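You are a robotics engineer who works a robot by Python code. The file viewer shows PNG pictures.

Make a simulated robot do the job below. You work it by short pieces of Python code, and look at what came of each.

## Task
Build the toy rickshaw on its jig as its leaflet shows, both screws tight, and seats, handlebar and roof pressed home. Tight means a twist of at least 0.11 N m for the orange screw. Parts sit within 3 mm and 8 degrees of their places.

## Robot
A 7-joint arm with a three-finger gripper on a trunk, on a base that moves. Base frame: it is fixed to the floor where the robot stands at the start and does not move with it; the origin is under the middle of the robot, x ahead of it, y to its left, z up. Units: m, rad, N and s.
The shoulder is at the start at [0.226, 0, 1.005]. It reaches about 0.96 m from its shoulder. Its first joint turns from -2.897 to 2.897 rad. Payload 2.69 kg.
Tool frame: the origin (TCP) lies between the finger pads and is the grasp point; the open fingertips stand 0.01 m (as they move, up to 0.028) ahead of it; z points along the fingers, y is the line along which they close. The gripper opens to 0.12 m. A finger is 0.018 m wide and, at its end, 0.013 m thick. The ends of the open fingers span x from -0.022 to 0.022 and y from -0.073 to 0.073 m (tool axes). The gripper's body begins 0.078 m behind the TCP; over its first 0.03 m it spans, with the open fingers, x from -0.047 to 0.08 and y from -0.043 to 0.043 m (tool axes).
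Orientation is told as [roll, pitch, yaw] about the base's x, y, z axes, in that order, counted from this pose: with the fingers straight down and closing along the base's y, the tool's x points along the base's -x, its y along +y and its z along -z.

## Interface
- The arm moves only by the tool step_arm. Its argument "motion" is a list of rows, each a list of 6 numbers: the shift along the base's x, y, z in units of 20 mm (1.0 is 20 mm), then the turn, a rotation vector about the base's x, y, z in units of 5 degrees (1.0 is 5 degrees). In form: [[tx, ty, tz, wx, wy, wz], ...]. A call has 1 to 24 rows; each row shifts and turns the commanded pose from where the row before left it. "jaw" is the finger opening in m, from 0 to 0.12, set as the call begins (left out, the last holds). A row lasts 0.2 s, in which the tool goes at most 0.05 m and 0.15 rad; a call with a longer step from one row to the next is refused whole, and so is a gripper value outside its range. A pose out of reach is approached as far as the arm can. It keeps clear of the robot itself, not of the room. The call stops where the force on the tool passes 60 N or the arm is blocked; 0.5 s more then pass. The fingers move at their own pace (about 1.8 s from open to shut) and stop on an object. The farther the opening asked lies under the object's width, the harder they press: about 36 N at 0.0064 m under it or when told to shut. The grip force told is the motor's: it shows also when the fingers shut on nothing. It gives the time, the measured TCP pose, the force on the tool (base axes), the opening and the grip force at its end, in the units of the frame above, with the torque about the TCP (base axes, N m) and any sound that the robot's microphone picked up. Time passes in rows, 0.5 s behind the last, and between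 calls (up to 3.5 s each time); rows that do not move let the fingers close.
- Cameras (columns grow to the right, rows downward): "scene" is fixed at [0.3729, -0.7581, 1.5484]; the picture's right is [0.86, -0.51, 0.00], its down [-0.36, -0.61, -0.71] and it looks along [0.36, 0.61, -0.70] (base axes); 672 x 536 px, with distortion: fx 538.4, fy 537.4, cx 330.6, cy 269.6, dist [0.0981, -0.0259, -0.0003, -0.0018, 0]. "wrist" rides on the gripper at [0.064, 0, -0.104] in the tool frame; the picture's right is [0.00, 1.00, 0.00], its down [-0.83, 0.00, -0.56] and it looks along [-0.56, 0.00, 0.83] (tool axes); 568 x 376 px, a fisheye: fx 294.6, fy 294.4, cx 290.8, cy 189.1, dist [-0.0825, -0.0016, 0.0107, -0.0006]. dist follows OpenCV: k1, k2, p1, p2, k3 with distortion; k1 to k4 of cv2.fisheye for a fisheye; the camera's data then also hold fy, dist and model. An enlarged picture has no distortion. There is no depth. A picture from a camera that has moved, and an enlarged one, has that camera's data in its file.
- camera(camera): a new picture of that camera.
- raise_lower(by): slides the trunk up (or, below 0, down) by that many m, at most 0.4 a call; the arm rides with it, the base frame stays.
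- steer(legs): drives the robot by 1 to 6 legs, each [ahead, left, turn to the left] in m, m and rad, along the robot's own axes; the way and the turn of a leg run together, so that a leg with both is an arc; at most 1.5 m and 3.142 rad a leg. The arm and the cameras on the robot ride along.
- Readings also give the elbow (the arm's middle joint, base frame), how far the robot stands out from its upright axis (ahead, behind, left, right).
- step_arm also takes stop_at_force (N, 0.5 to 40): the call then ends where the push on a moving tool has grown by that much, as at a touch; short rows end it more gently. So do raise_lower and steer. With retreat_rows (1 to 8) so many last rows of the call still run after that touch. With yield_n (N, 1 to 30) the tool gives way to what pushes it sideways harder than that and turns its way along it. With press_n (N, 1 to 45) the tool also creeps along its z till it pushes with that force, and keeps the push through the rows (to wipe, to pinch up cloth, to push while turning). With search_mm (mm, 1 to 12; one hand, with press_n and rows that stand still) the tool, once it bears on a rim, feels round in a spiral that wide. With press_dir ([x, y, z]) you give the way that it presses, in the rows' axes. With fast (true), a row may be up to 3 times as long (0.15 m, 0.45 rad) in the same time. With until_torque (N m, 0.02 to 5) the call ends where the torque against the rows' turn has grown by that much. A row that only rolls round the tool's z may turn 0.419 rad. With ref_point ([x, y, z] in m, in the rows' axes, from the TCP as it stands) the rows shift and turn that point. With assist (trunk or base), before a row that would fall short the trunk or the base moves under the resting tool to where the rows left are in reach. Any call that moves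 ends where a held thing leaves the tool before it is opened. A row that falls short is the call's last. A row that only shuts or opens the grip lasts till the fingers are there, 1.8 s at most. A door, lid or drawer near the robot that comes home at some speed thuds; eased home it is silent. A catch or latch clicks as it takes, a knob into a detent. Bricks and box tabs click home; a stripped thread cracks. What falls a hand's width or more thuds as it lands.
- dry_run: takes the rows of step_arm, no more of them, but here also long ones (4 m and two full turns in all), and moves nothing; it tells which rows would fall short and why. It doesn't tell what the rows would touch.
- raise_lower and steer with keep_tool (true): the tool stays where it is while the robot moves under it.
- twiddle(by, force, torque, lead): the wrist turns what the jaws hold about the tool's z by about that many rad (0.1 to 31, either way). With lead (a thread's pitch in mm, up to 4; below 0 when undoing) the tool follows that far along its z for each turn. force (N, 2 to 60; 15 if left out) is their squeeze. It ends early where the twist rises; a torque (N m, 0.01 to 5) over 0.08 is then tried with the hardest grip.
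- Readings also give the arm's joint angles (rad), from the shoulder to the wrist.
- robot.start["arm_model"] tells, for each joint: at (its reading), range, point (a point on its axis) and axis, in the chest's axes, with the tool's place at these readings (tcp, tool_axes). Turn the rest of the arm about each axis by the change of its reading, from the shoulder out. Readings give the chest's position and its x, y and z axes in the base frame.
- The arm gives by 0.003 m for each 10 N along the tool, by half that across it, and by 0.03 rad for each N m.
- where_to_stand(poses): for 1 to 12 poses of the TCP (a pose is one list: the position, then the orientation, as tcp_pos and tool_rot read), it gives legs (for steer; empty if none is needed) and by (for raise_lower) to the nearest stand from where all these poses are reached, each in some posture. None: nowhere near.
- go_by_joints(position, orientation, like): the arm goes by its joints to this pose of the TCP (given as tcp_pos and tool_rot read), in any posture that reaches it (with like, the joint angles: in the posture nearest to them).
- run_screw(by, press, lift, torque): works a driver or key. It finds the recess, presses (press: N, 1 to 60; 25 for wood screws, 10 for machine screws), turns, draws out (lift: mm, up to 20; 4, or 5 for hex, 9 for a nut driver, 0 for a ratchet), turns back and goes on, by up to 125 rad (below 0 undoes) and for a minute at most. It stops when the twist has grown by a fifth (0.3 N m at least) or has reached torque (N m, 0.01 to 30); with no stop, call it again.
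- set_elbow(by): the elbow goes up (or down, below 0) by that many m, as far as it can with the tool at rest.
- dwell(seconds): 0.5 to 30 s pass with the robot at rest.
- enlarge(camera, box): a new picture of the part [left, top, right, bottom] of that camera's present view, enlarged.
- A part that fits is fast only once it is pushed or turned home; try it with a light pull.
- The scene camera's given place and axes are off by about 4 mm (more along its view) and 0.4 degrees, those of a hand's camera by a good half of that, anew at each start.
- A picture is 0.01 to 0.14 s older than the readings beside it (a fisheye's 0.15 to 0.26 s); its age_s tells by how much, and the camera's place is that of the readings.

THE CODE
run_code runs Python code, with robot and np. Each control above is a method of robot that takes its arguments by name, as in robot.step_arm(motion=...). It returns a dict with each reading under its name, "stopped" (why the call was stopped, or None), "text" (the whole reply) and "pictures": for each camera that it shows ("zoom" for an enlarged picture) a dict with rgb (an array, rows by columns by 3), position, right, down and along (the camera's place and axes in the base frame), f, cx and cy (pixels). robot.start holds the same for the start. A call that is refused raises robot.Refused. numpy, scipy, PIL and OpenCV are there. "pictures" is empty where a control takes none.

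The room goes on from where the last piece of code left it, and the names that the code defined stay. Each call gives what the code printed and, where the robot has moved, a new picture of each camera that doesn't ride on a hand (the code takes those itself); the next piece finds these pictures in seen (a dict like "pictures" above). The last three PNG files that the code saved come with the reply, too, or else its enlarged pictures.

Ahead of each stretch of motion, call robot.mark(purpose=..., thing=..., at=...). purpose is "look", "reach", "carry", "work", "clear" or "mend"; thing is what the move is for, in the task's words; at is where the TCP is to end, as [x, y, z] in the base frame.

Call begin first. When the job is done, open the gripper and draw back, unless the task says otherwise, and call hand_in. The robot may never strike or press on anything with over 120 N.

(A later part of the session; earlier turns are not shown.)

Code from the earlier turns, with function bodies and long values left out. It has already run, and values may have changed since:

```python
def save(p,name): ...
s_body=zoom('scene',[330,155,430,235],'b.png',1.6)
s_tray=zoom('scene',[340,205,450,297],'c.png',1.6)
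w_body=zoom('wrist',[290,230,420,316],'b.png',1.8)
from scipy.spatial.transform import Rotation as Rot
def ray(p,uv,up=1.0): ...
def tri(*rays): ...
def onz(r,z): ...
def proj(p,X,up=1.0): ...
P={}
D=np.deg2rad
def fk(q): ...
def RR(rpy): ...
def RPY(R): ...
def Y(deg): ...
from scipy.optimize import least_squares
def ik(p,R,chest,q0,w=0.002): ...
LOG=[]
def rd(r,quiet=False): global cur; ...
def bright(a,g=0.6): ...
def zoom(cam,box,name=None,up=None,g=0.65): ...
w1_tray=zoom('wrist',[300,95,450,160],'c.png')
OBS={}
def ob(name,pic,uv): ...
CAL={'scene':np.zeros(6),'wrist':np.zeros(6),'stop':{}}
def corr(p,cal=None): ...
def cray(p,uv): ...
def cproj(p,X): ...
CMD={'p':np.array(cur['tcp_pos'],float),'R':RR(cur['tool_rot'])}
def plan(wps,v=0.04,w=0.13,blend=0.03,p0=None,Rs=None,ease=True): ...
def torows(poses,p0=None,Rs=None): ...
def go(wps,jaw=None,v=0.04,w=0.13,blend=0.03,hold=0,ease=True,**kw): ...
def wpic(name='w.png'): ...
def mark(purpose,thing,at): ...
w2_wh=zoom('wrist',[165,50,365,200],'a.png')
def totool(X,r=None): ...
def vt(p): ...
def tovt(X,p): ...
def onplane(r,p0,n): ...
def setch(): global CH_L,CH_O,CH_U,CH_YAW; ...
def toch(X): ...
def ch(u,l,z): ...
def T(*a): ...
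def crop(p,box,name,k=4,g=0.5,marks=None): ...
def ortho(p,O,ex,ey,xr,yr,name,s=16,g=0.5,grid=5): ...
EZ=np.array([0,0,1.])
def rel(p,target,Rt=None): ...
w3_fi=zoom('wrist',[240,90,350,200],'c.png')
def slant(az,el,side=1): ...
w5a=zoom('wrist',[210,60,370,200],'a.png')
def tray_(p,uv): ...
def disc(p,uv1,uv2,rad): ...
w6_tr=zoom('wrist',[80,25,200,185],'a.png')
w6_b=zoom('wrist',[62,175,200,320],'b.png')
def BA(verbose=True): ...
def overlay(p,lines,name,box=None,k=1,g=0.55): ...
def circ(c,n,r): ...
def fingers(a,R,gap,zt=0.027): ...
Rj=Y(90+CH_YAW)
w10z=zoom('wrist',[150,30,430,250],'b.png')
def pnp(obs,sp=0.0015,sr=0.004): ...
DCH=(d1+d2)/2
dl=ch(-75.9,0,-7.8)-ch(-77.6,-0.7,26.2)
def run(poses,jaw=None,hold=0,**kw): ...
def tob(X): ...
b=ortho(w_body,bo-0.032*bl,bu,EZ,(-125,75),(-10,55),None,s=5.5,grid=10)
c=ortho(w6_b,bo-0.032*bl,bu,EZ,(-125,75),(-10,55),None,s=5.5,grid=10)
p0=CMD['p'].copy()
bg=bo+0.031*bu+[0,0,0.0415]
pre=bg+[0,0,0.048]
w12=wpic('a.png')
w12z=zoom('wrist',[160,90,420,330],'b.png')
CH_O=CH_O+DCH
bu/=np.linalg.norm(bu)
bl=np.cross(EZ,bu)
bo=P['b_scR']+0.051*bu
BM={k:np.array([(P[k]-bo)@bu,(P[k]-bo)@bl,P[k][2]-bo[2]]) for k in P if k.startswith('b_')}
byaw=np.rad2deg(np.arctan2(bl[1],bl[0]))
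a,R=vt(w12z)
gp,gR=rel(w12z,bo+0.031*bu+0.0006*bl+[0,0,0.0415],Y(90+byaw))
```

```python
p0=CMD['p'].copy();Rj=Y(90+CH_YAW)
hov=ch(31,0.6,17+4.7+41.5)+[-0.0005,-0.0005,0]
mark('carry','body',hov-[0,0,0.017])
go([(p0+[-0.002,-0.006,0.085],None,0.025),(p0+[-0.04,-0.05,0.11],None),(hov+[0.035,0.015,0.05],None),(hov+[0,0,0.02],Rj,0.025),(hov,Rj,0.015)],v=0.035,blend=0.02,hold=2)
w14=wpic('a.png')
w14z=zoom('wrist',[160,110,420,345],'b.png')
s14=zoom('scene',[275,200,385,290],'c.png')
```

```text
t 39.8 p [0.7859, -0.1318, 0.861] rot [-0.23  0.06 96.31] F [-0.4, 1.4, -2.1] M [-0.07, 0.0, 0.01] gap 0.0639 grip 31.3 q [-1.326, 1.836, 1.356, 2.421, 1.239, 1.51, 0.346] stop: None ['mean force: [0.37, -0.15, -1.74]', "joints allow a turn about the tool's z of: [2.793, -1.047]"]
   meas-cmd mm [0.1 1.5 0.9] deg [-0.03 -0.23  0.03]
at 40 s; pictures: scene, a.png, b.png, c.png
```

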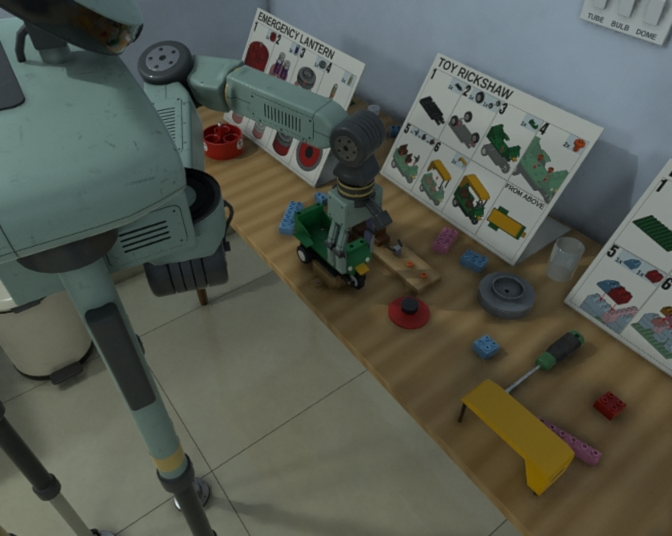

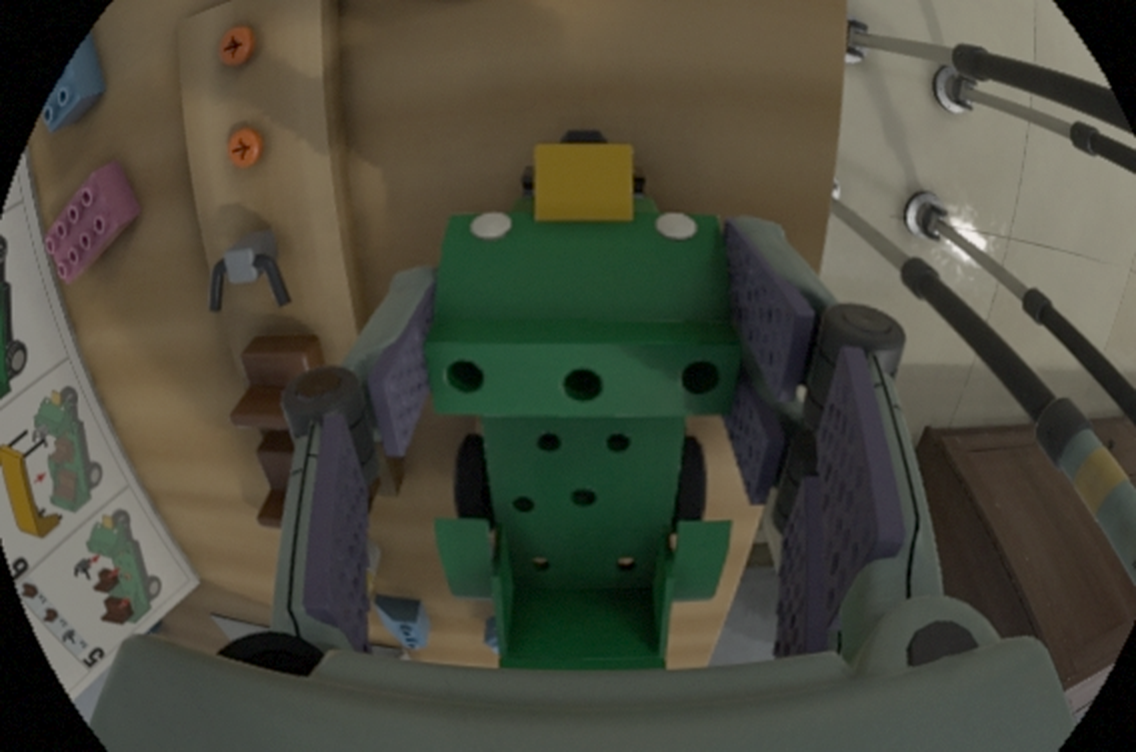

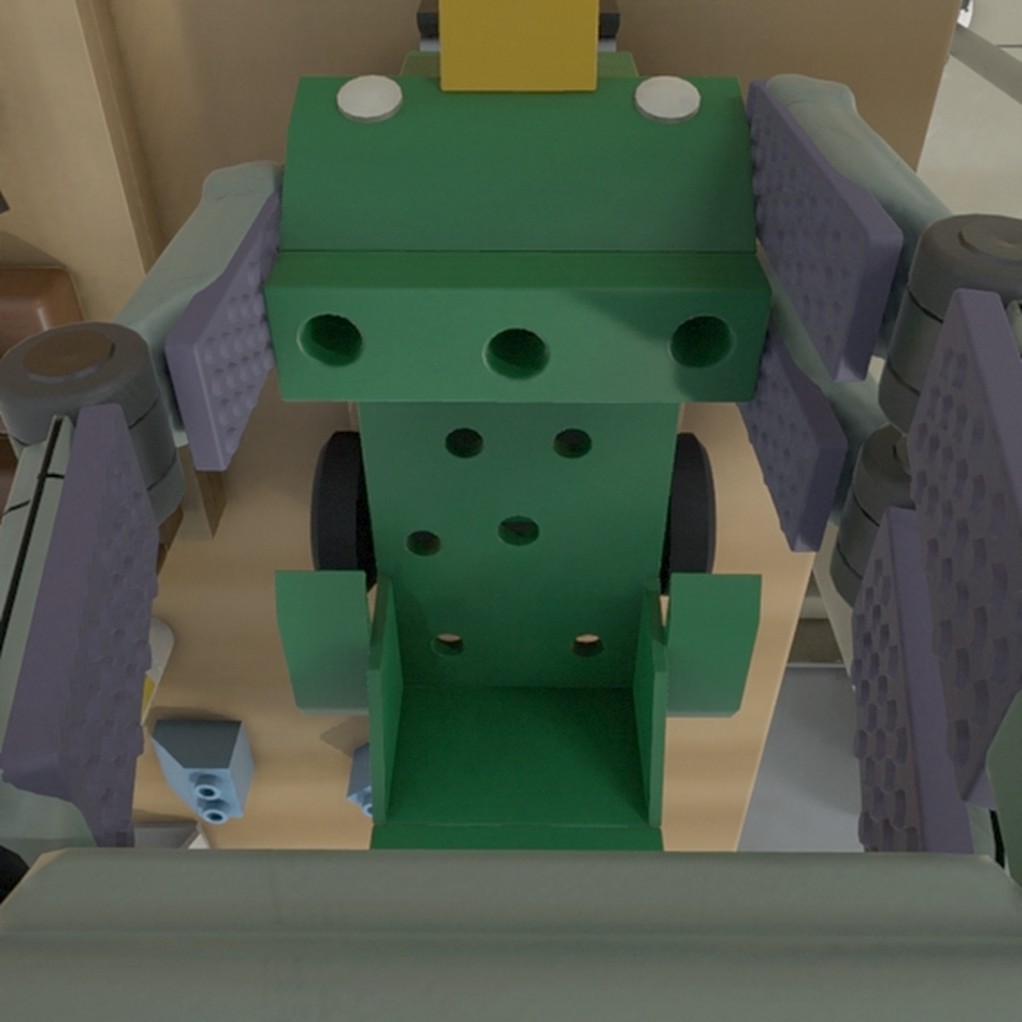

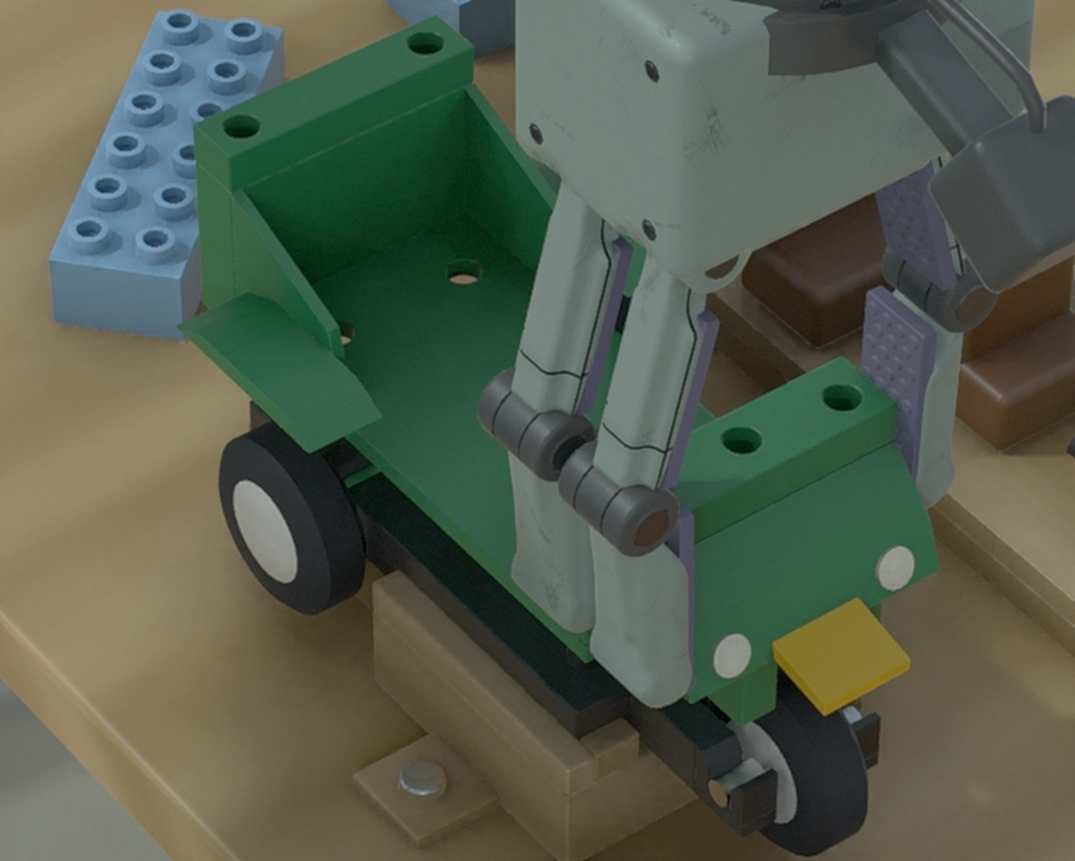

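```python
BM.update({k:np.array(v)/1000 for k,v in {'b_F1':(29,-24,45),'b_F2':(27,0,45),'b_F3':(29,24,45),'b_R1':(-113.2,-24,45),'b_R2':(-113.2,24,45),'b_scR':(-51,0,0),'b_scF':(0,0,0),'b_s1':(-26,-11,0),'b_s2':(-26,11,0),'b_pR':(-55,21,0),'b_pF':(2,-21,0),'b_bench2':(-90.1,17,0),'b_bench1':(-90.1,-17,0)}.items()})
def fitobj(obs,static,O0,R0_,sp=0.0015,sr=0.004,op=0.01,orr=0.1):
    ks=[p['log'] for p,_,_ in obs+static if p['cam']=='wrist'];k=ks[0] if ks else None
    def f(x):
        if k is not None: CAL['stop'][k]=x[:6]
        O=O0+x[6:9];Rr=Rot.from_rotvec(x[9:]).as_matrix()@R0_
        return np.r_[x/np.array([sp]*3+[sr]*3+[op]*3+list(np.broadcast_to(orr,3))),np.concatenate([(cproj(p,O+Rr@X)[0]-uv)/1.2 for p,uv,X in obs]+[(cproj(p,X)[0]-uv)/1.2 for p,uv,X in static])]
    s=least_squares(f,np.zeros(12),x_scale=1e-3,loss='soft_l1',f_scale=2.5);f(s.x);x=s.x
    O=O0+x[6:9];Rr=Rot.from_rotvec(x[9:]).as_matrix()@R0_
    sd=np.sqrt(np.diag(np.linalg.inv(s.jac.T@s.jac)))
    print('stop',np.round(x[:6]*1000,2),'res',np.round(np.linalg.norm(s.fun[12:].reshape(-1,2),axis=1)*1.2,1))
    print('obj',O,'ch',toch(O),'rot(u,l,z) deg',np.round(np.rad2deg(Rot.from_matrix(CHR().T@Rr).as_rotvec()),2),'sd',np.round(sd[6:]*1000,1))
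    return O,Rr
def CHR(): return np.stack([CH_U,CH_L,EZ],1)
obs=[(w14z,uv,BM[k]) for k,uv in {'b_F3':(330,340),'b_F2':(517,353.5),'b_F1':(703,341),'b_s2':(464,443),'b_s1':(572.5,443),'b_scR':(518,531),'b_pR':(423,543),'b_bench2':(448,645),'b_bench1':(588,646)}.items()]
obs+=[(s14,uv,BM[k]) for k,uv in {'b_F3':(842,398),'b_F2':(742,440),'b_R1':(241,126.5),'b_R2':(425,43.5),'b_bench2':(464,271)}.items()]
st=[(w14,(233.5,46),P['screw2']),(w14,(242.5,149),P['screw1']),(w14z,(210,539),P['tray_c2']),(w14z,(417,15),P['ch_forkFO']+DCH)]
O,Rb=fitobj(obs,st,ch(0,0,21.7),CHR())
for k in ['b_pR','b_pF']: print(k,toch(O+Rb@BM[k]))
a,R=vt(w14z);print(a-CMD['p'],np.rad2deg(RPY(R)))
```

```text
stop [ 0.13 -1.65 -1.01 -0.19  0.04  2.12] res [1.1 0.3 0.6 0.5 0.4 0.2 0.1 0.7 0.8 1.1 0.4 0.6 0.2 0.7 0.8 0.7 0.9 1.3]
obj [ 0.7816 -0.1013  0.82  ] ch [-0.8 -0.7 23.1] rot(u,l,z) deg [-0.11  0.09  0.3 ] sd [0.2 0.3 0.3 1.8 3.2 1.6]
b_pR [-55.9  20.   23.1]
b_pF [  1.3 -21.7  23.1]
[-0.0003  0.0004  0.0004] [-0.1301  0.0038 96.4688]
at 40 s; pictures: none, as the robot has not moved
```

```python
dR=Rot.from_rotvec(EZ*D(-0.2)).as_matrix()
mid=O+Rb@((BM['b_pR']+BM['b_pF'])/2);tg=ch(-26.5,0,4.7-1.0)
p0=CMD['p'].copy();gp=tg+dR@(p0-mid);gR=dR@CMD['R'];print(gp-p0)
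mark('carry','body',gp)
go([([gp[0],gp[1],p0[2]-0.005],gR),(gp,gR)],v=0.003,blend=0,stop_at_force=5,ease=False)
s15=zoom('scene',[275,200,385,290],'a.png')
w15z=zoom('wrist',[160,110,420,345],'b.png')
```

```text
[ 0.0007 -0.0007 -0.0194]
t 41.5 p [0.787, -0.1337, 0.8442] rot [-0.23 -0.11 96.26] F [-0.2, -0.7, 2.2] M [-0.12, -0.04, -0.03] gap 0.0639 grip 31.1 q [-1.316, 1.82, 1.408, 2.433, 1.29, 1.484, 0.335] stop: None ["joints allow a turn about the tool's z of: [2.618, -1.571]"]
   meas-cmd mm [0.5 0.3 3.5] deg [ 0.14 -0.22  0.17]
at 42 s; pictures: scene, a.png, b.png
```

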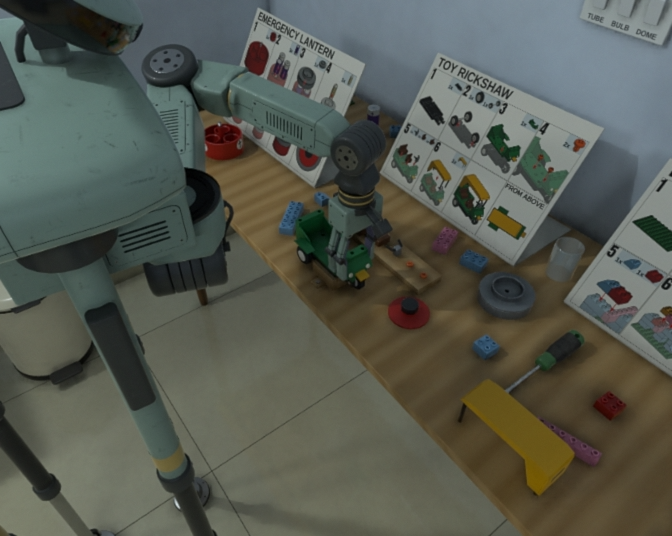

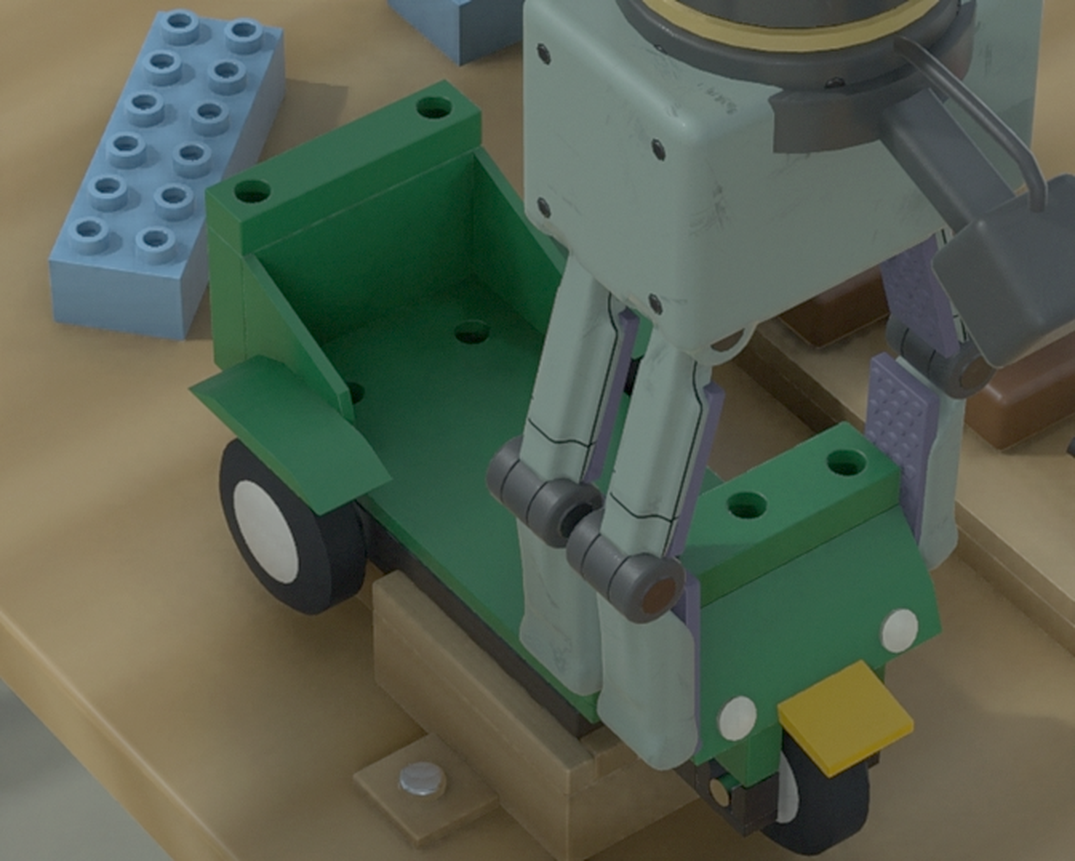

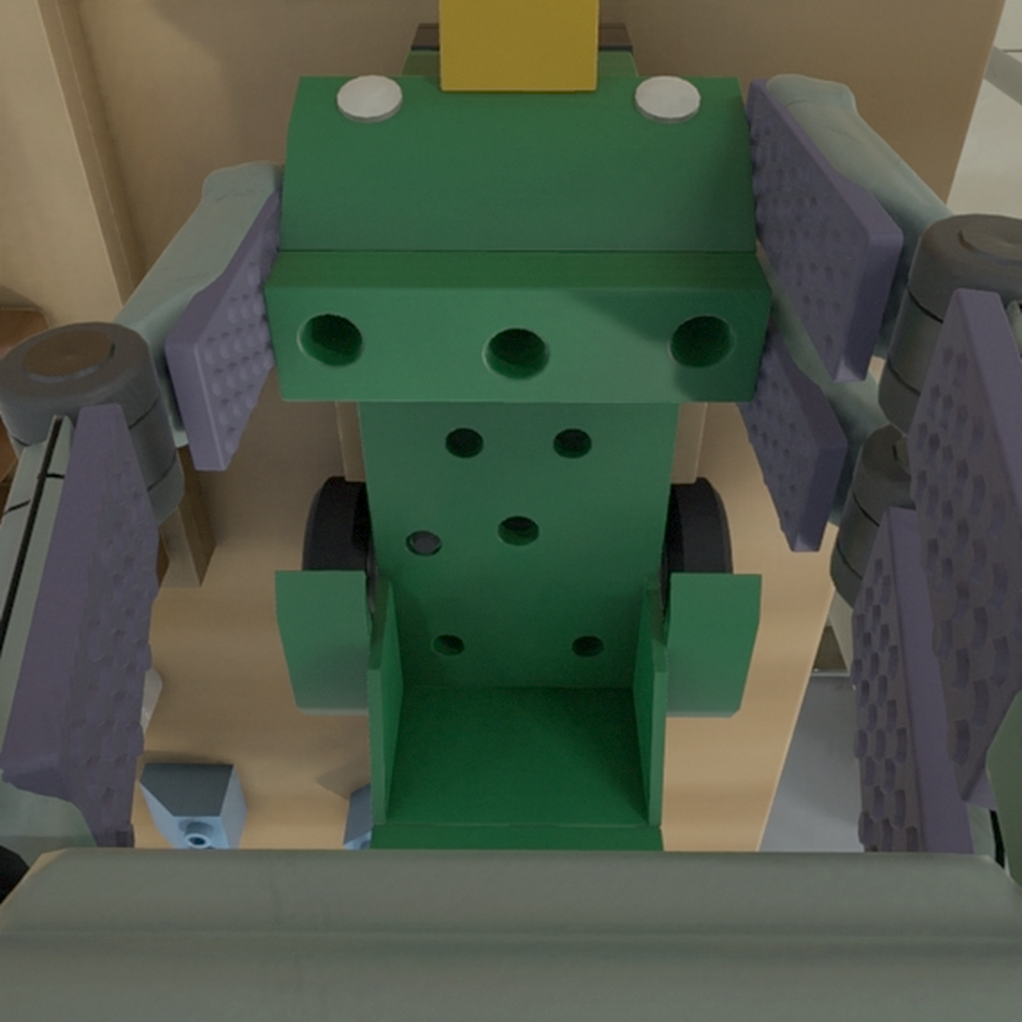

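```python
obs=[(w15z,uv,BM[k]) for k,uv in {'b_F3':(330,340),'b_F2':(517,353.5),'b_F1':(703,341),'b_s2':(464,443),'b_s1':(572.5,443),'b_scR':(518,531),'b_pR':(423,543),'b_bench2':(448,645),'b_bench1':(588,646)}.items()]
obs+=[(s15,uv,BM[k]) for k,uv in {'b_F3':(846.5,462.5),'b_F2':(747,505.5),'b_R1':(252,191),'b_R2':(433.5,107.5),'b_bench2':(472,332)}.items()]
O,Rb=fitobj(obs,[(w15z,(200,587),P['tray_c2'])],ch(0,0,4.7),CHR())
def fitf(p,gap,pts):
    X=[(.009,-1),(-.009,-1),(.022,1),(.004,1),(-.004,1),(-.022,1)]
    a,R=vt(p)
    f=lambda x:np.concatenate([cproj(p,a+R@np.array([xx+x[0],s*gap/2+x[1],x[2]]))[0]-uv for (xx,s),uv in zip(X,pts) if uv is not None])
    s=least_squares(f,[0,0,.027],x_scale=1e-3);print(gap,np.round(s.x*1000,1),np.round(s.fun,0))
fitf(w12z,0.0811,[(222,242),(246,356),(834,151),(807,277),(799,327),(778,429)])
fitf(w2_wh,0.0353,[(499,597),(510,750),(839,477),(826,646),(821,707),(811,848)])
fitf(w5a,0.0266,[(361,560),(371,763),(697,402),(684,626),(680,706),(668,889)])
fitf(w3_fi,0.0084,[(403,422),(407,741),(567,177),(559,523),(557,648),(551,922)])
a=ortho(w1_tray,P['screw1']-[0,0,0.003],CH_L,-CH_U,(-14,14),(-14,14),None,s=16);b=ortho(s_tray,P['screw1']-[0,0,0.003],CH_L,-CH_U,(-14,14),(-14,14),None,s=16)
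c=ortho(w6_tr,P['screw2']-[0,0,0.003],CH_L,-CH_U,(-14,14),(-14,14),None,s=16);d=ortho(w12z,P['b_scR'],CH_L,-CH_U,(-14,14),(-14,14),None,s=16)
save(np.vstack([np.hstack([a,b]),np.hstack([c,d])]),'a.png')
print(P['screw1'],P['screw2'],P['tray_c1'],toch(P['screw1']),toch(P['screw2']),toch(P['tray_c1']),toch(P['tray_c2']),toch(P['tray_c3']))
```

```text
stop [-0.51 -0.98 -1.01  1.77 -0.54  0.21] res [0.6 0.6 0.4 0.7 0.2 0.5 0.3 0.3 0.3 0.3 0.2 0.6 0.5 0.4 0.9]
obj [ 0.7829 -0.1022  0.8026] ch [0.2 0.6 5.7] rot(u,l,z) deg [0.11 0.1  0.2 ] sd [0.5 0.8 0.9 2.  3.3 1.9]
0.0811 [ 1.4  0.3 18.1] [ 2. -0. -2. -1. -1. -1.  1.  0. -1.  1.  1.  1.]
0.0353 [ 0.9  0.4 23.7] [-2.  2. -2. -2.  2.  2.  1. -2.  1.  3. -1. -4.]
0.0266 [ 0.8  0.4 23.5] [-3.  4. -2. -3.  2.  2.  2. -4.  0.  3.  1. -3.]
0.0084 [ 1.   0.4 21.9] [ -3.   6.  -2. -10.   2.   1.   2.  -6.   1.   4.   0.   4.]
[ 0.9094 -0.158   0.7842] [ 0.9138 -0.1977  0.7842] [ 0.8833 -0.2211  0.7767] [ 69.5 120.2 -12.7] [109.5 120.2 -12.8] [129.4  87.3 -20.2] [-100.5   87.5  -20.2] [129.5 152.8 -20.2]
at 42 s; pictures: a.png
```

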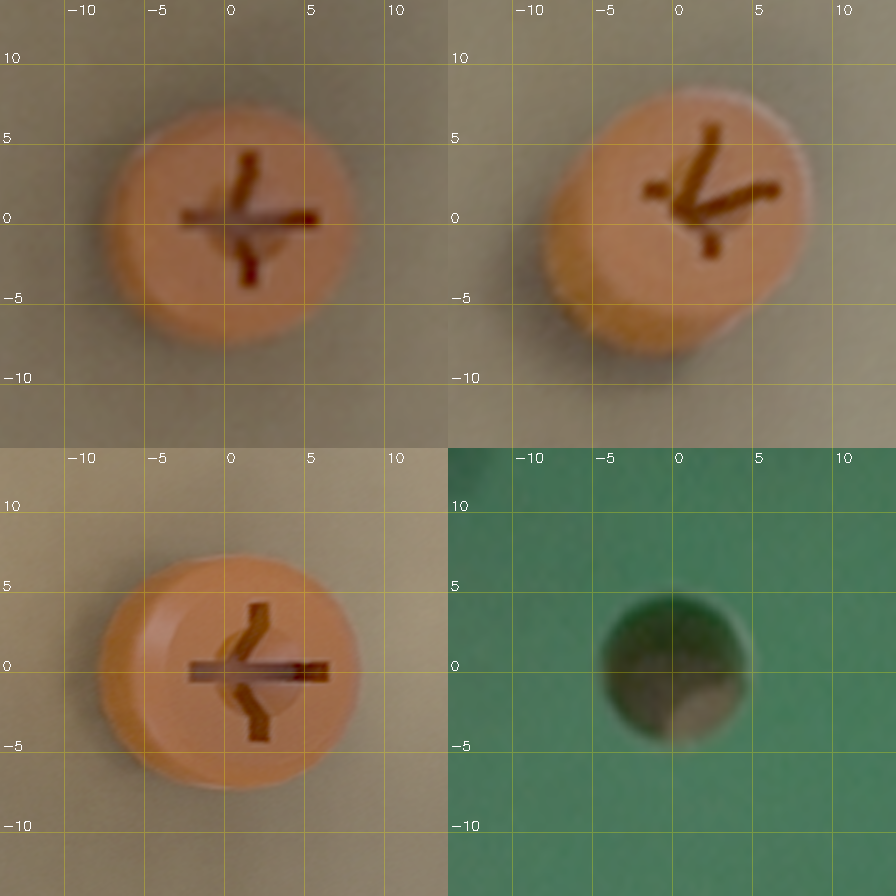

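```python
p0=CMD['p'].copy()
mark('clear','body',p0+[0,0,0.045])
go([(p0+[0,0,0.001],None)],jaw=0.078)
go([(p0+[0,0,0.046],None)],v=0.022)
pre=np.array([P['screw1'][0]-0.0005,P['screw1'][1],0.835])
mark('reach','screw',[pre[0],pre[1],0.803])
go([(p0+[0.06,-0.016,0.05],None),(pre+[-0.004,0,0.025],None,0.03),(pre,Rj,0.02)],jaw=0.024,v=0.03,blend=0.02,hold=2)
w16=wpic('a.png')
w16z=zoom('wrist',[200,20,380,200],'b.png')
s16=zoom('scene',[275,200,385,290],'c.png')
```

```text
t 42.2 p [0.7863, -0.133, 0.844] rot [-0.29 -0.11 96.26] F [0.1, 0.0, -1.2] M [-0.01, 0.0, -0.03] gap 0.0785 grip 0.1 q [-1.321, 1.82, 1.407, 2.436, 1.29, 1.484, 0.335] stop: None ["joints allow a turn about the tool's z of: [2.618, -1.396]"]
   meas-cmd mm [-0.2  1.   2.3] deg [ 0.14 -0.27  0.17]
t 43.5 p [0.7856, -0.1336, 0.889] rot [-0.17  0.11 96.37] F [-0.3, -0.6, -0.9] M [0.03, 0.03, 0.02] gap 0.0785 grip 0.0 q [-1.332, 1.862, 1.279, 2.393, 1.168, 1.546, 0.358] stop: None ["joints allow a turn about the tool's z of: [2.793, -0.873]"]
   meas-cmd mm [-0.9  0.4  2.3] deg [-0.1  -0.18  0.29]
t 45.3 p [0.9075, -0.1568, 0.8373] rot [ 0.    0.   96.37] F [0.6, -1.0, 0.1] M [0.0, 0.01, -0.06] gap 0.0236 grip 0.1 q [-1.03, 1.813, 1.536, 2.046, 1.339, 1.491, 0.447] stop: None ['mean force: [-0.07, -0.09, 0.0]', "joints allow a turn about the tool's z of: [2.443, -3.491]"]
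   meas-cmd mm [-1.4  1.2  2.3] deg [0.   0.   0.09]
at 45 s; pictures: scene, a.png, b.png, c.png
```

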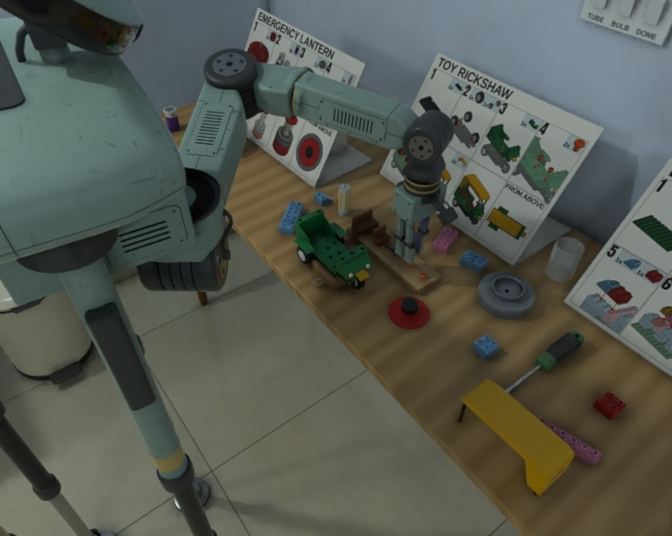

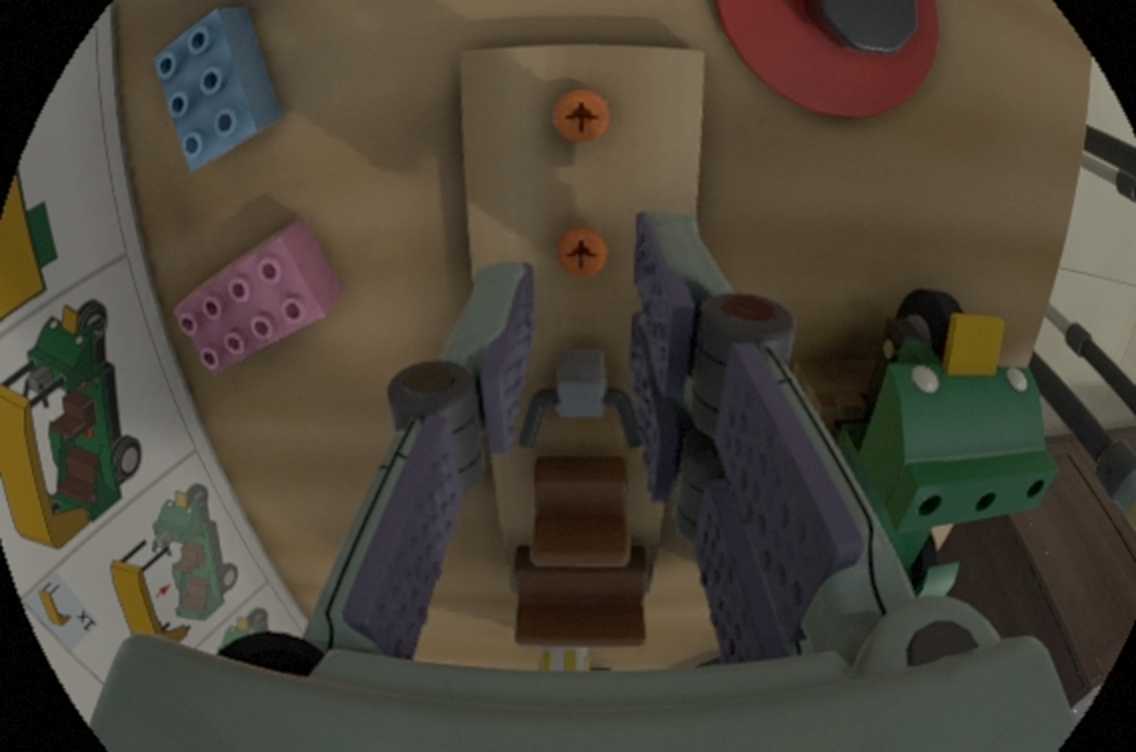

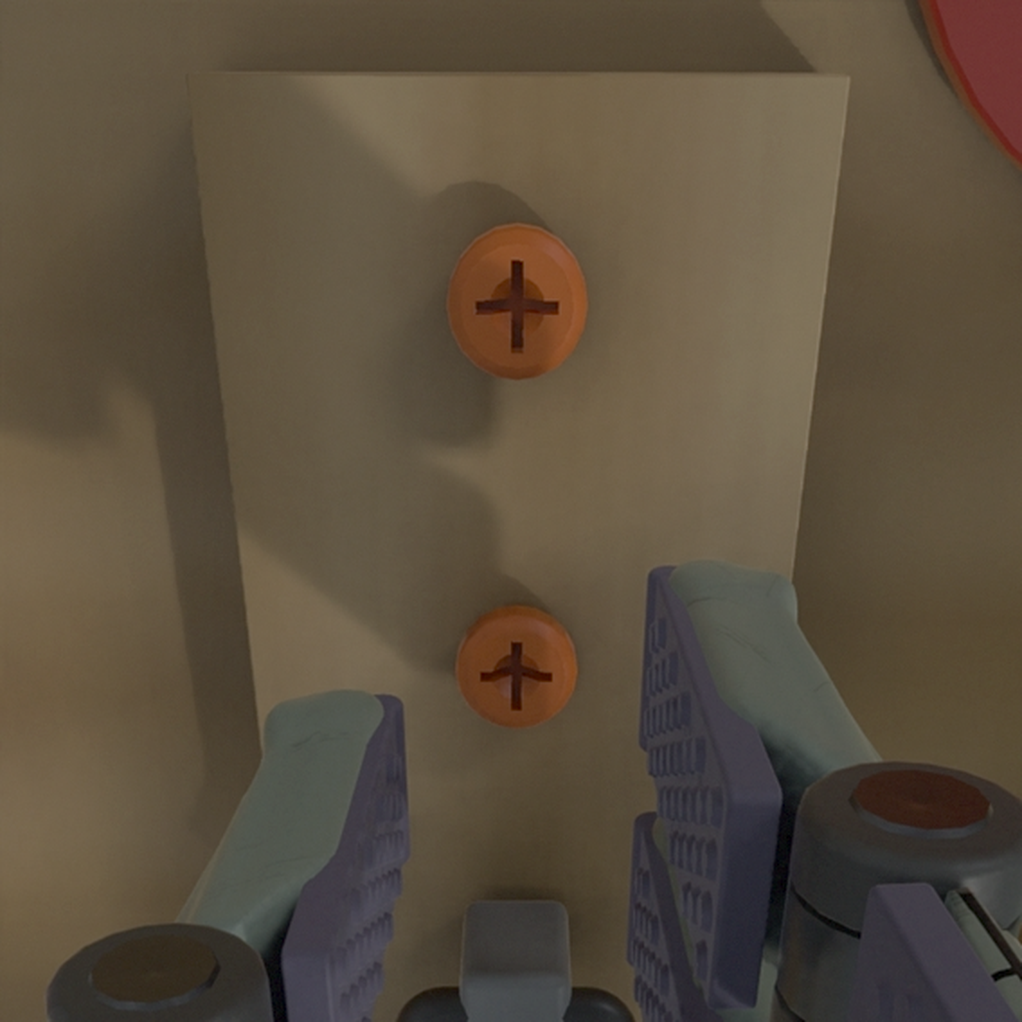

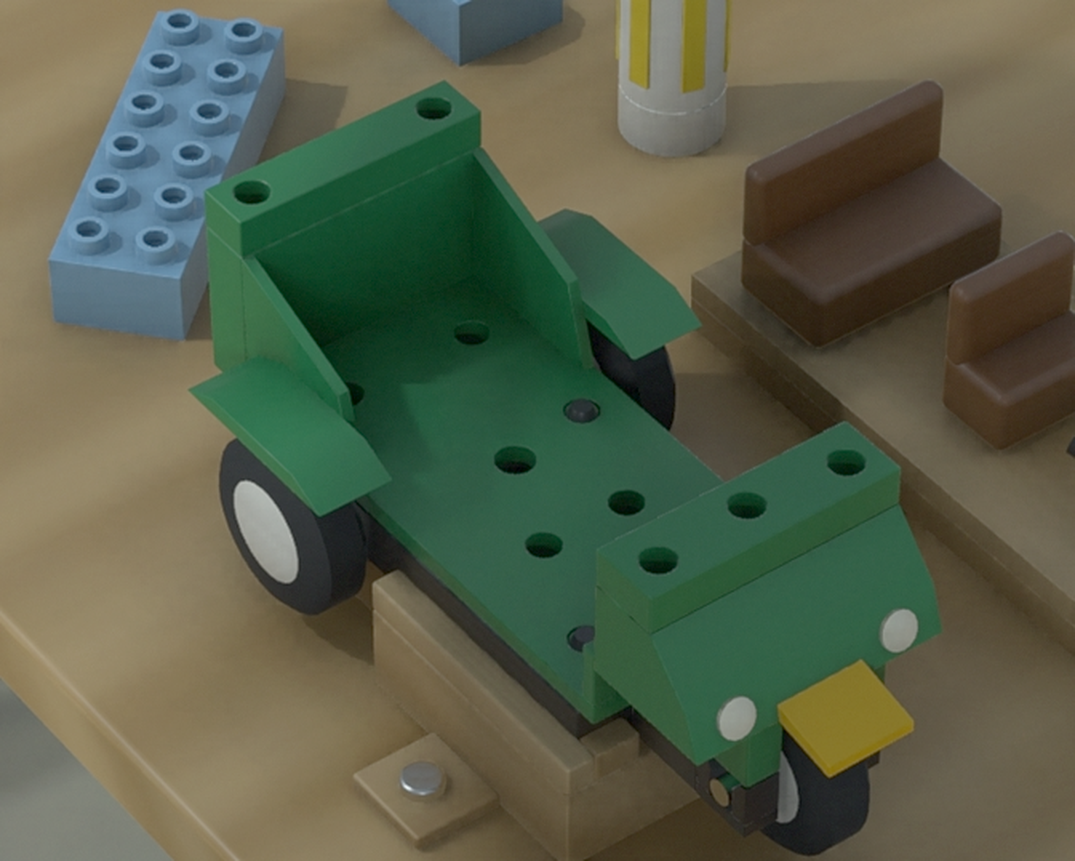

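```python
w16_s=zoom('wrist',[215,165,365,330],'a.png')
s16f=zoom('scene',[365,205,470,290],'b.png')
w16_b=zoom('wrist',[410,135,535,285],'c.png')
for k,uv in {'screw2':(517.3,308),'screw1':(516.5,677),'tray_c1':(850,77),'tray_c3':(188,76)}.items(): ob(k,w16z,uv)
for k,uv in {'pk2':(269.5,270.5),'pk1':(292.5,310.5),'pk4':(238.5,290),'pk3':(262,327.5)}.items(): ob(k,w16,uv)
BA(['screw','tray','pk']);setch();CH_O=CH_O+DCH
a,R=vt(w16z);print(a,a-CMD['p'],np.rad2deg(RPY(R)),tovt(P['screw1'],w16z))
```

```text
cost 85.8 n 261
scene [-2.3977  0.0089 -2.8704 -0.4312 -0.5592 -2.7785] 
wrist [ 0.057   0.0926  1.6918 -1.1898 -5.8405 -0.8479]   sd [0.6491 1.1184 1.5703 1.3888 1.6621 1.7863]
stop -1 [ 0.09  0.32  0.21  0.99  2.37 -0.41]
stop 0 [-0.02 -0.37 -0.38 -0.9  -3.06 -0.57]
stop 1 [ -0.12  -1.03   0.83   6.92  -0.84 -14.96]
stop 3 [ 0.1   0.49 -0.32 -0.3  -0.89  1.69]
stop 4 [ 1.35 -0.05  0.3   4.59  6.77 -0.31]
stop 9 [-0.09 -0.56  2.06  0.82 -3.43  0.03]
stop 19 [-0.22  0.39 -0.43 -1.17  2.01 -0.42]
stop 26 [ 0.1  -0.21 -0.68 -0.16 -0.28  0.32]
screw1 [ 0.9093 -0.158   0.7845] [0.7 0.6 1.9] [1.1, 1.1, 0.8, 1.9, 1.2, 1.0, 0.0]
screw2 [ 0.9137 -0.1977  0.7845] [0.7 0.7 1.9] [0.8, 1.5, 0.3, 1.2, 2.1, 0.6, 0.2]
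tray_c1 [ 0.8832 -0.2211  0.777 ] [0.7 0.7 1.9] [0.8, 2.6, 0.6, 0.7, 3.2, 0.7, 0.5]
tray_c1b [ 0.8839 -0.2211  0.7622] [0.7 0.7 1.9] [1.5, 0.4, 1.7]
tray_c2 [0.8582 0.0073 0.777 ] [0.7 0.7 1.9] [1.3, 1.4]
tray_c3 [ 0.9485 -0.2139  0.7769] [0.7 0.7 1.9] [1.0, 1.0, 6.4, 0.6, 0.9]
pk1 [ 1.0012 -0.1323  0.7846] [0.8 0.7 1.9] [1.0, 0.3, 0.7, 0.7]
pk2 [ 1.0087 -0.1465  0.7846] [0.8 0.8 1.9] [0.2, 0.8, 0.6, 0.4]
pk3 [ 1.0153 -0.1249  0.7846] [0.9 0.8 1.9] [0.3, 0.4, 0.6, 0.4]
pk4 [ 1.0228 -0.1391  0.7846] [0.9 0.8 1.9] [0.9, 0.2, 1.7, 0.5]
[ 0.9088 -0.1571  0.8359] [-0.      0.0009  0.0009] [-0.0591  0.1102 96.3022] [ 0.0009 -0.0003  0.0514]
at 45 s; pictures: a.png, b.png, c.png
```

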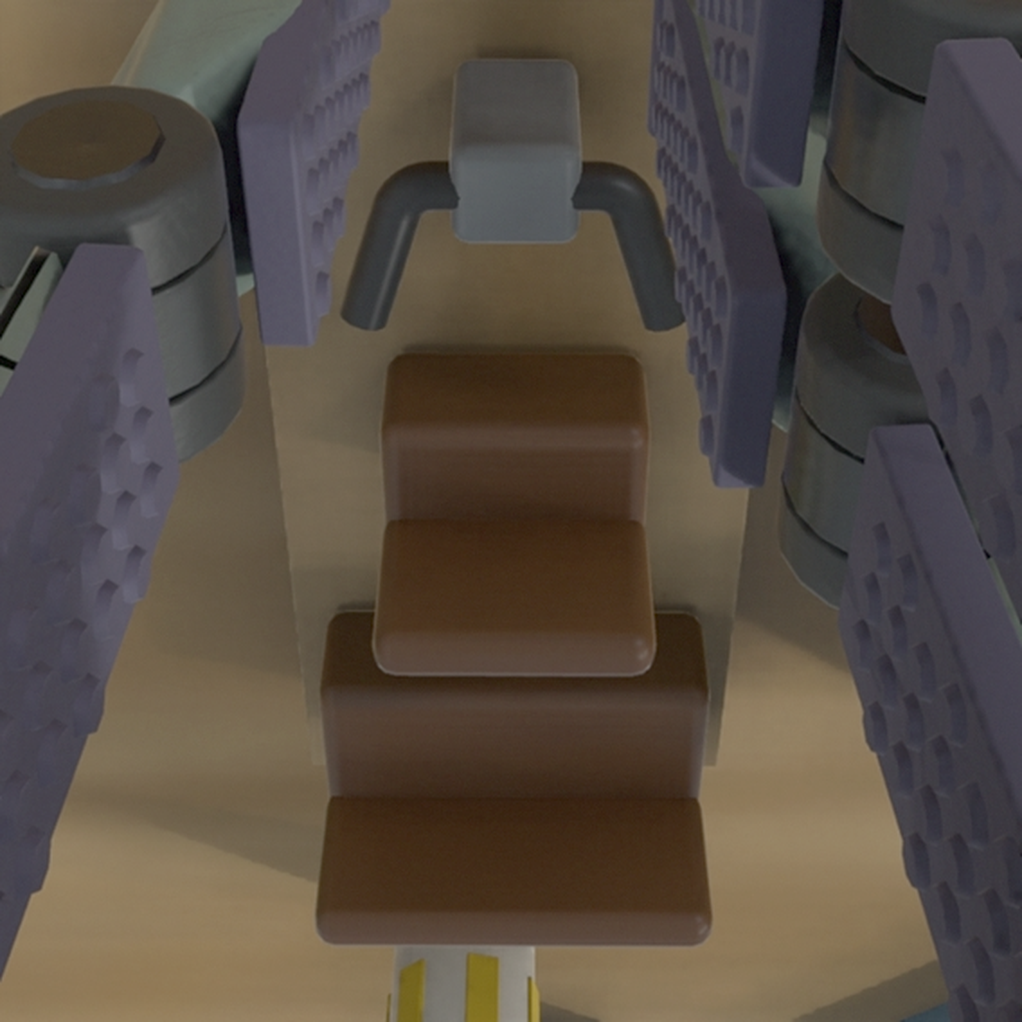

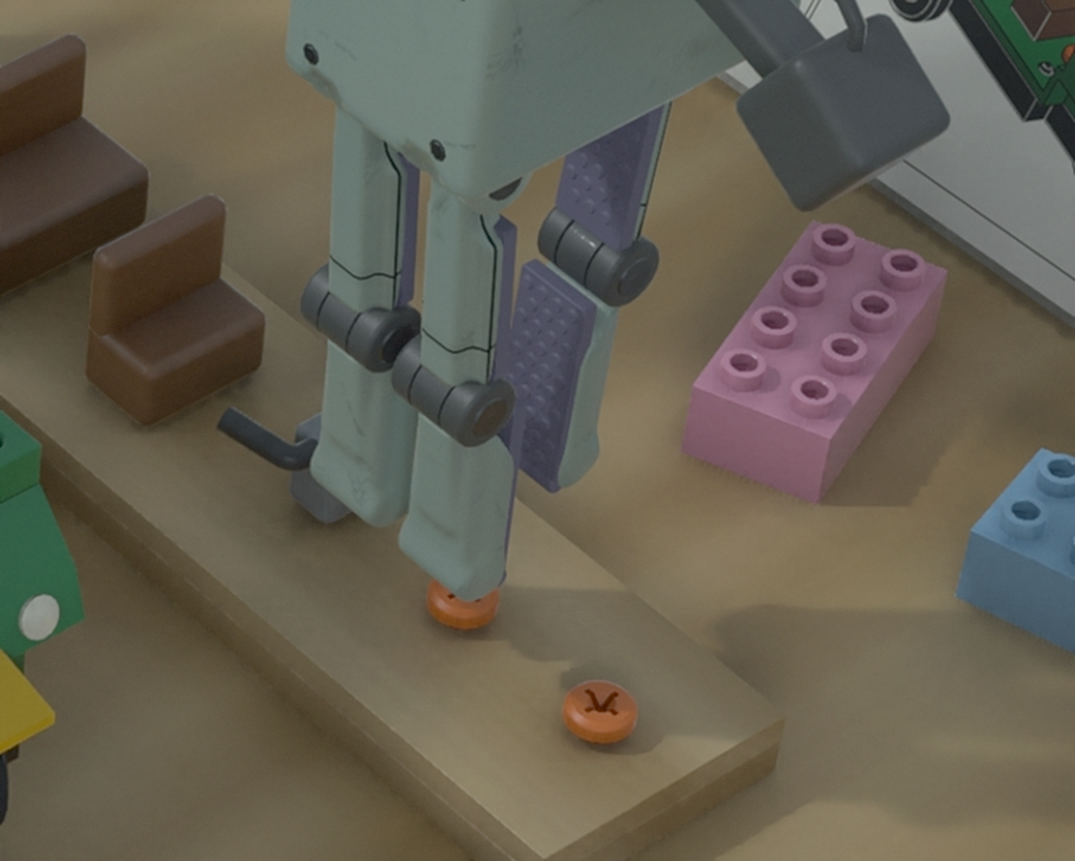

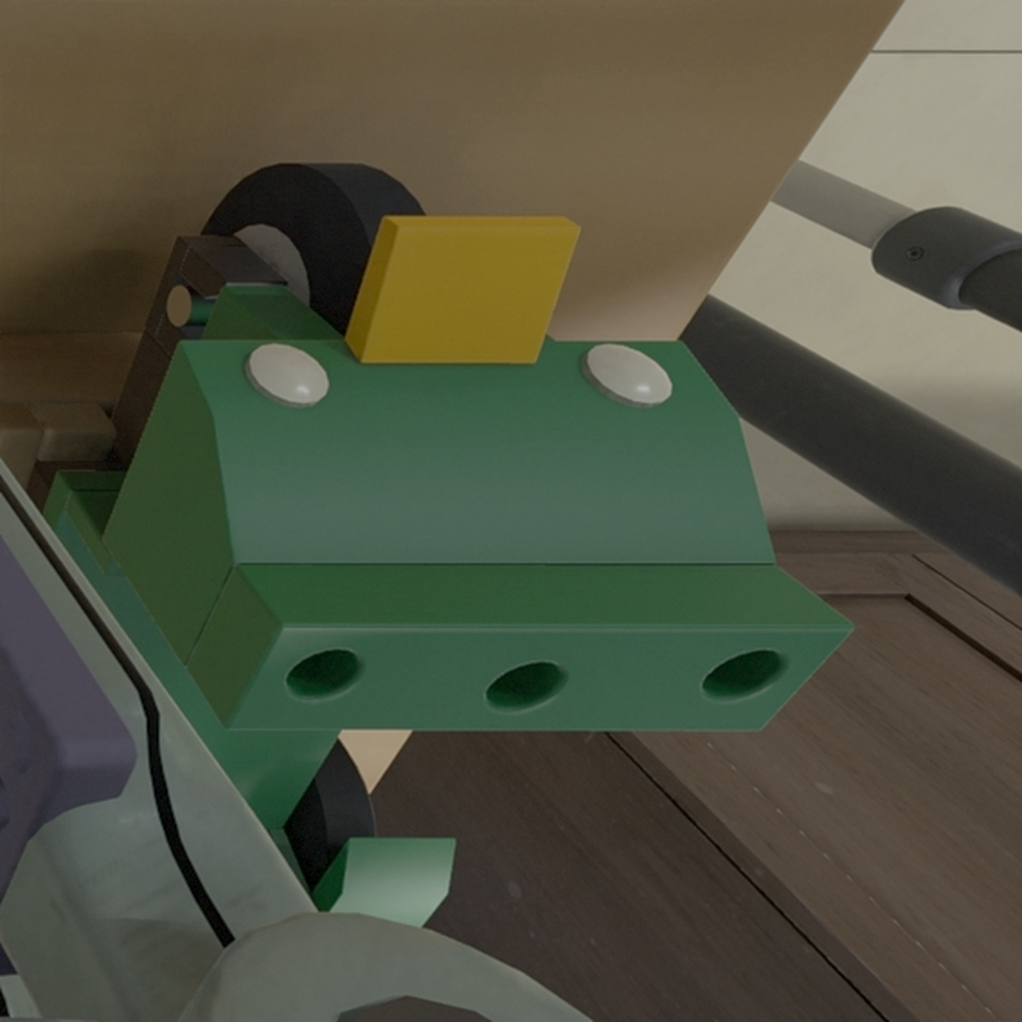

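```python
X,e=T((w16z,(403,696)),(s16f,(553,493)));print('thumb corner',tovt(X,w16z),e)
X,e=T((w16z,(648,567)),(s16f,(506,582)));print('finger corner',tovt(X,w16z),e)
obs=[(s16,uv,BM[k]) for k,uv in {'b_F3':(846,462.5),'b_F2':(747,505.5),'b_F1':(658,560),'b_R1':(251.5,192),'b_R2':(433.5,108.5),'b_bench2':(471.5,332.5),'b_scR':(515,460),'b_s1':(544,545),'b_s2':(626,502.5)}.items()]
obs+=[(w16_b,uv,BM[k]) for k,uv in {'b_F3':(325,673.5),'b_F2':(526.5,685.5),'b_F1':(746,674.5)}.items()]
st=[(p,uv,P[k]) for k in OBS for p,uv in OBS[k] if p['cam']=='wrist' and p['log']==w16z['log']]
BO,BR=fitobj(obs,st,ch(0,0,4.7),CHR())
a,R=vt(w16z)
tg=np.array([P['screw1'][0],P['screw1'][1],0.777+0.0235])-R@np.array([0.0004,0.0009,0]);dl=tg-a;print(dl)
p0=CMD['p'].copy()
mark('reach','screw',p0+dl)
go([(p0+[dl[0],dl[1],dl[2]+0.007],None,0.005),(p0+dl,None,0.0012)],blend=0,stop_at_force=2.5,ease=False)
w17z=zoom('wrist',[220,70,360,210],'a.png')
s17=zoom('scene',[365,215,470,300],'b.png')
```

```text
thumb corner [ 0.0102 -0.0115  0.024 ] [0.38 0.38]
finger corner [0.0225 0.0121 0.0256] [0.23 0.23]
stop [ 0.46 -0.31 -0.59  0.45  1.96  0.21] res [0.2 0.2 0.4 0.1 0.5 0.2 0.2 0.2 0.5 0.2 0.4 0.1 0.5 0.1 0.8 0.9 0.8 0.6 0.5 0.5]
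obj [ 0.783  -0.1019  0.8023] ch [-0.1  0.7  5.2] rot(u,l,z) deg [-0.04  0.05  0.22] sd [0.2 0.2 0.2 1.8 2.7 1.5]
[ 0.0012 -0.0004 -0.0355]
t 48.1 p [0.911, -0.1583, 0.8042] rot [ 0.    0.   96.37] F [0.1, -0.5, 1.6] M [0.0, 0.01, 0.0] gap 0.0236 grip 0.2 q [-1.019, 1.777, 1.602, 2.056, 1.403, 1.447, 0.436] stop: stopped in row 12: the force on the tool changed by as much as was asked; the commanded pose now lies on the row's line, as far along as the tool got ["joints allow a turn about the tool's z of: [2.443, -3.491]", "stopped in row 12: the force on the tool changed by as much as was asked; the commanded pose now lies on the row's line, as far along as the tool got"]
   stopped at [ 0.91   -0.1584  0.8019] left [ 0.   0.  -2.5]
at 48 s; pictures: scene, a.png, b.png
```

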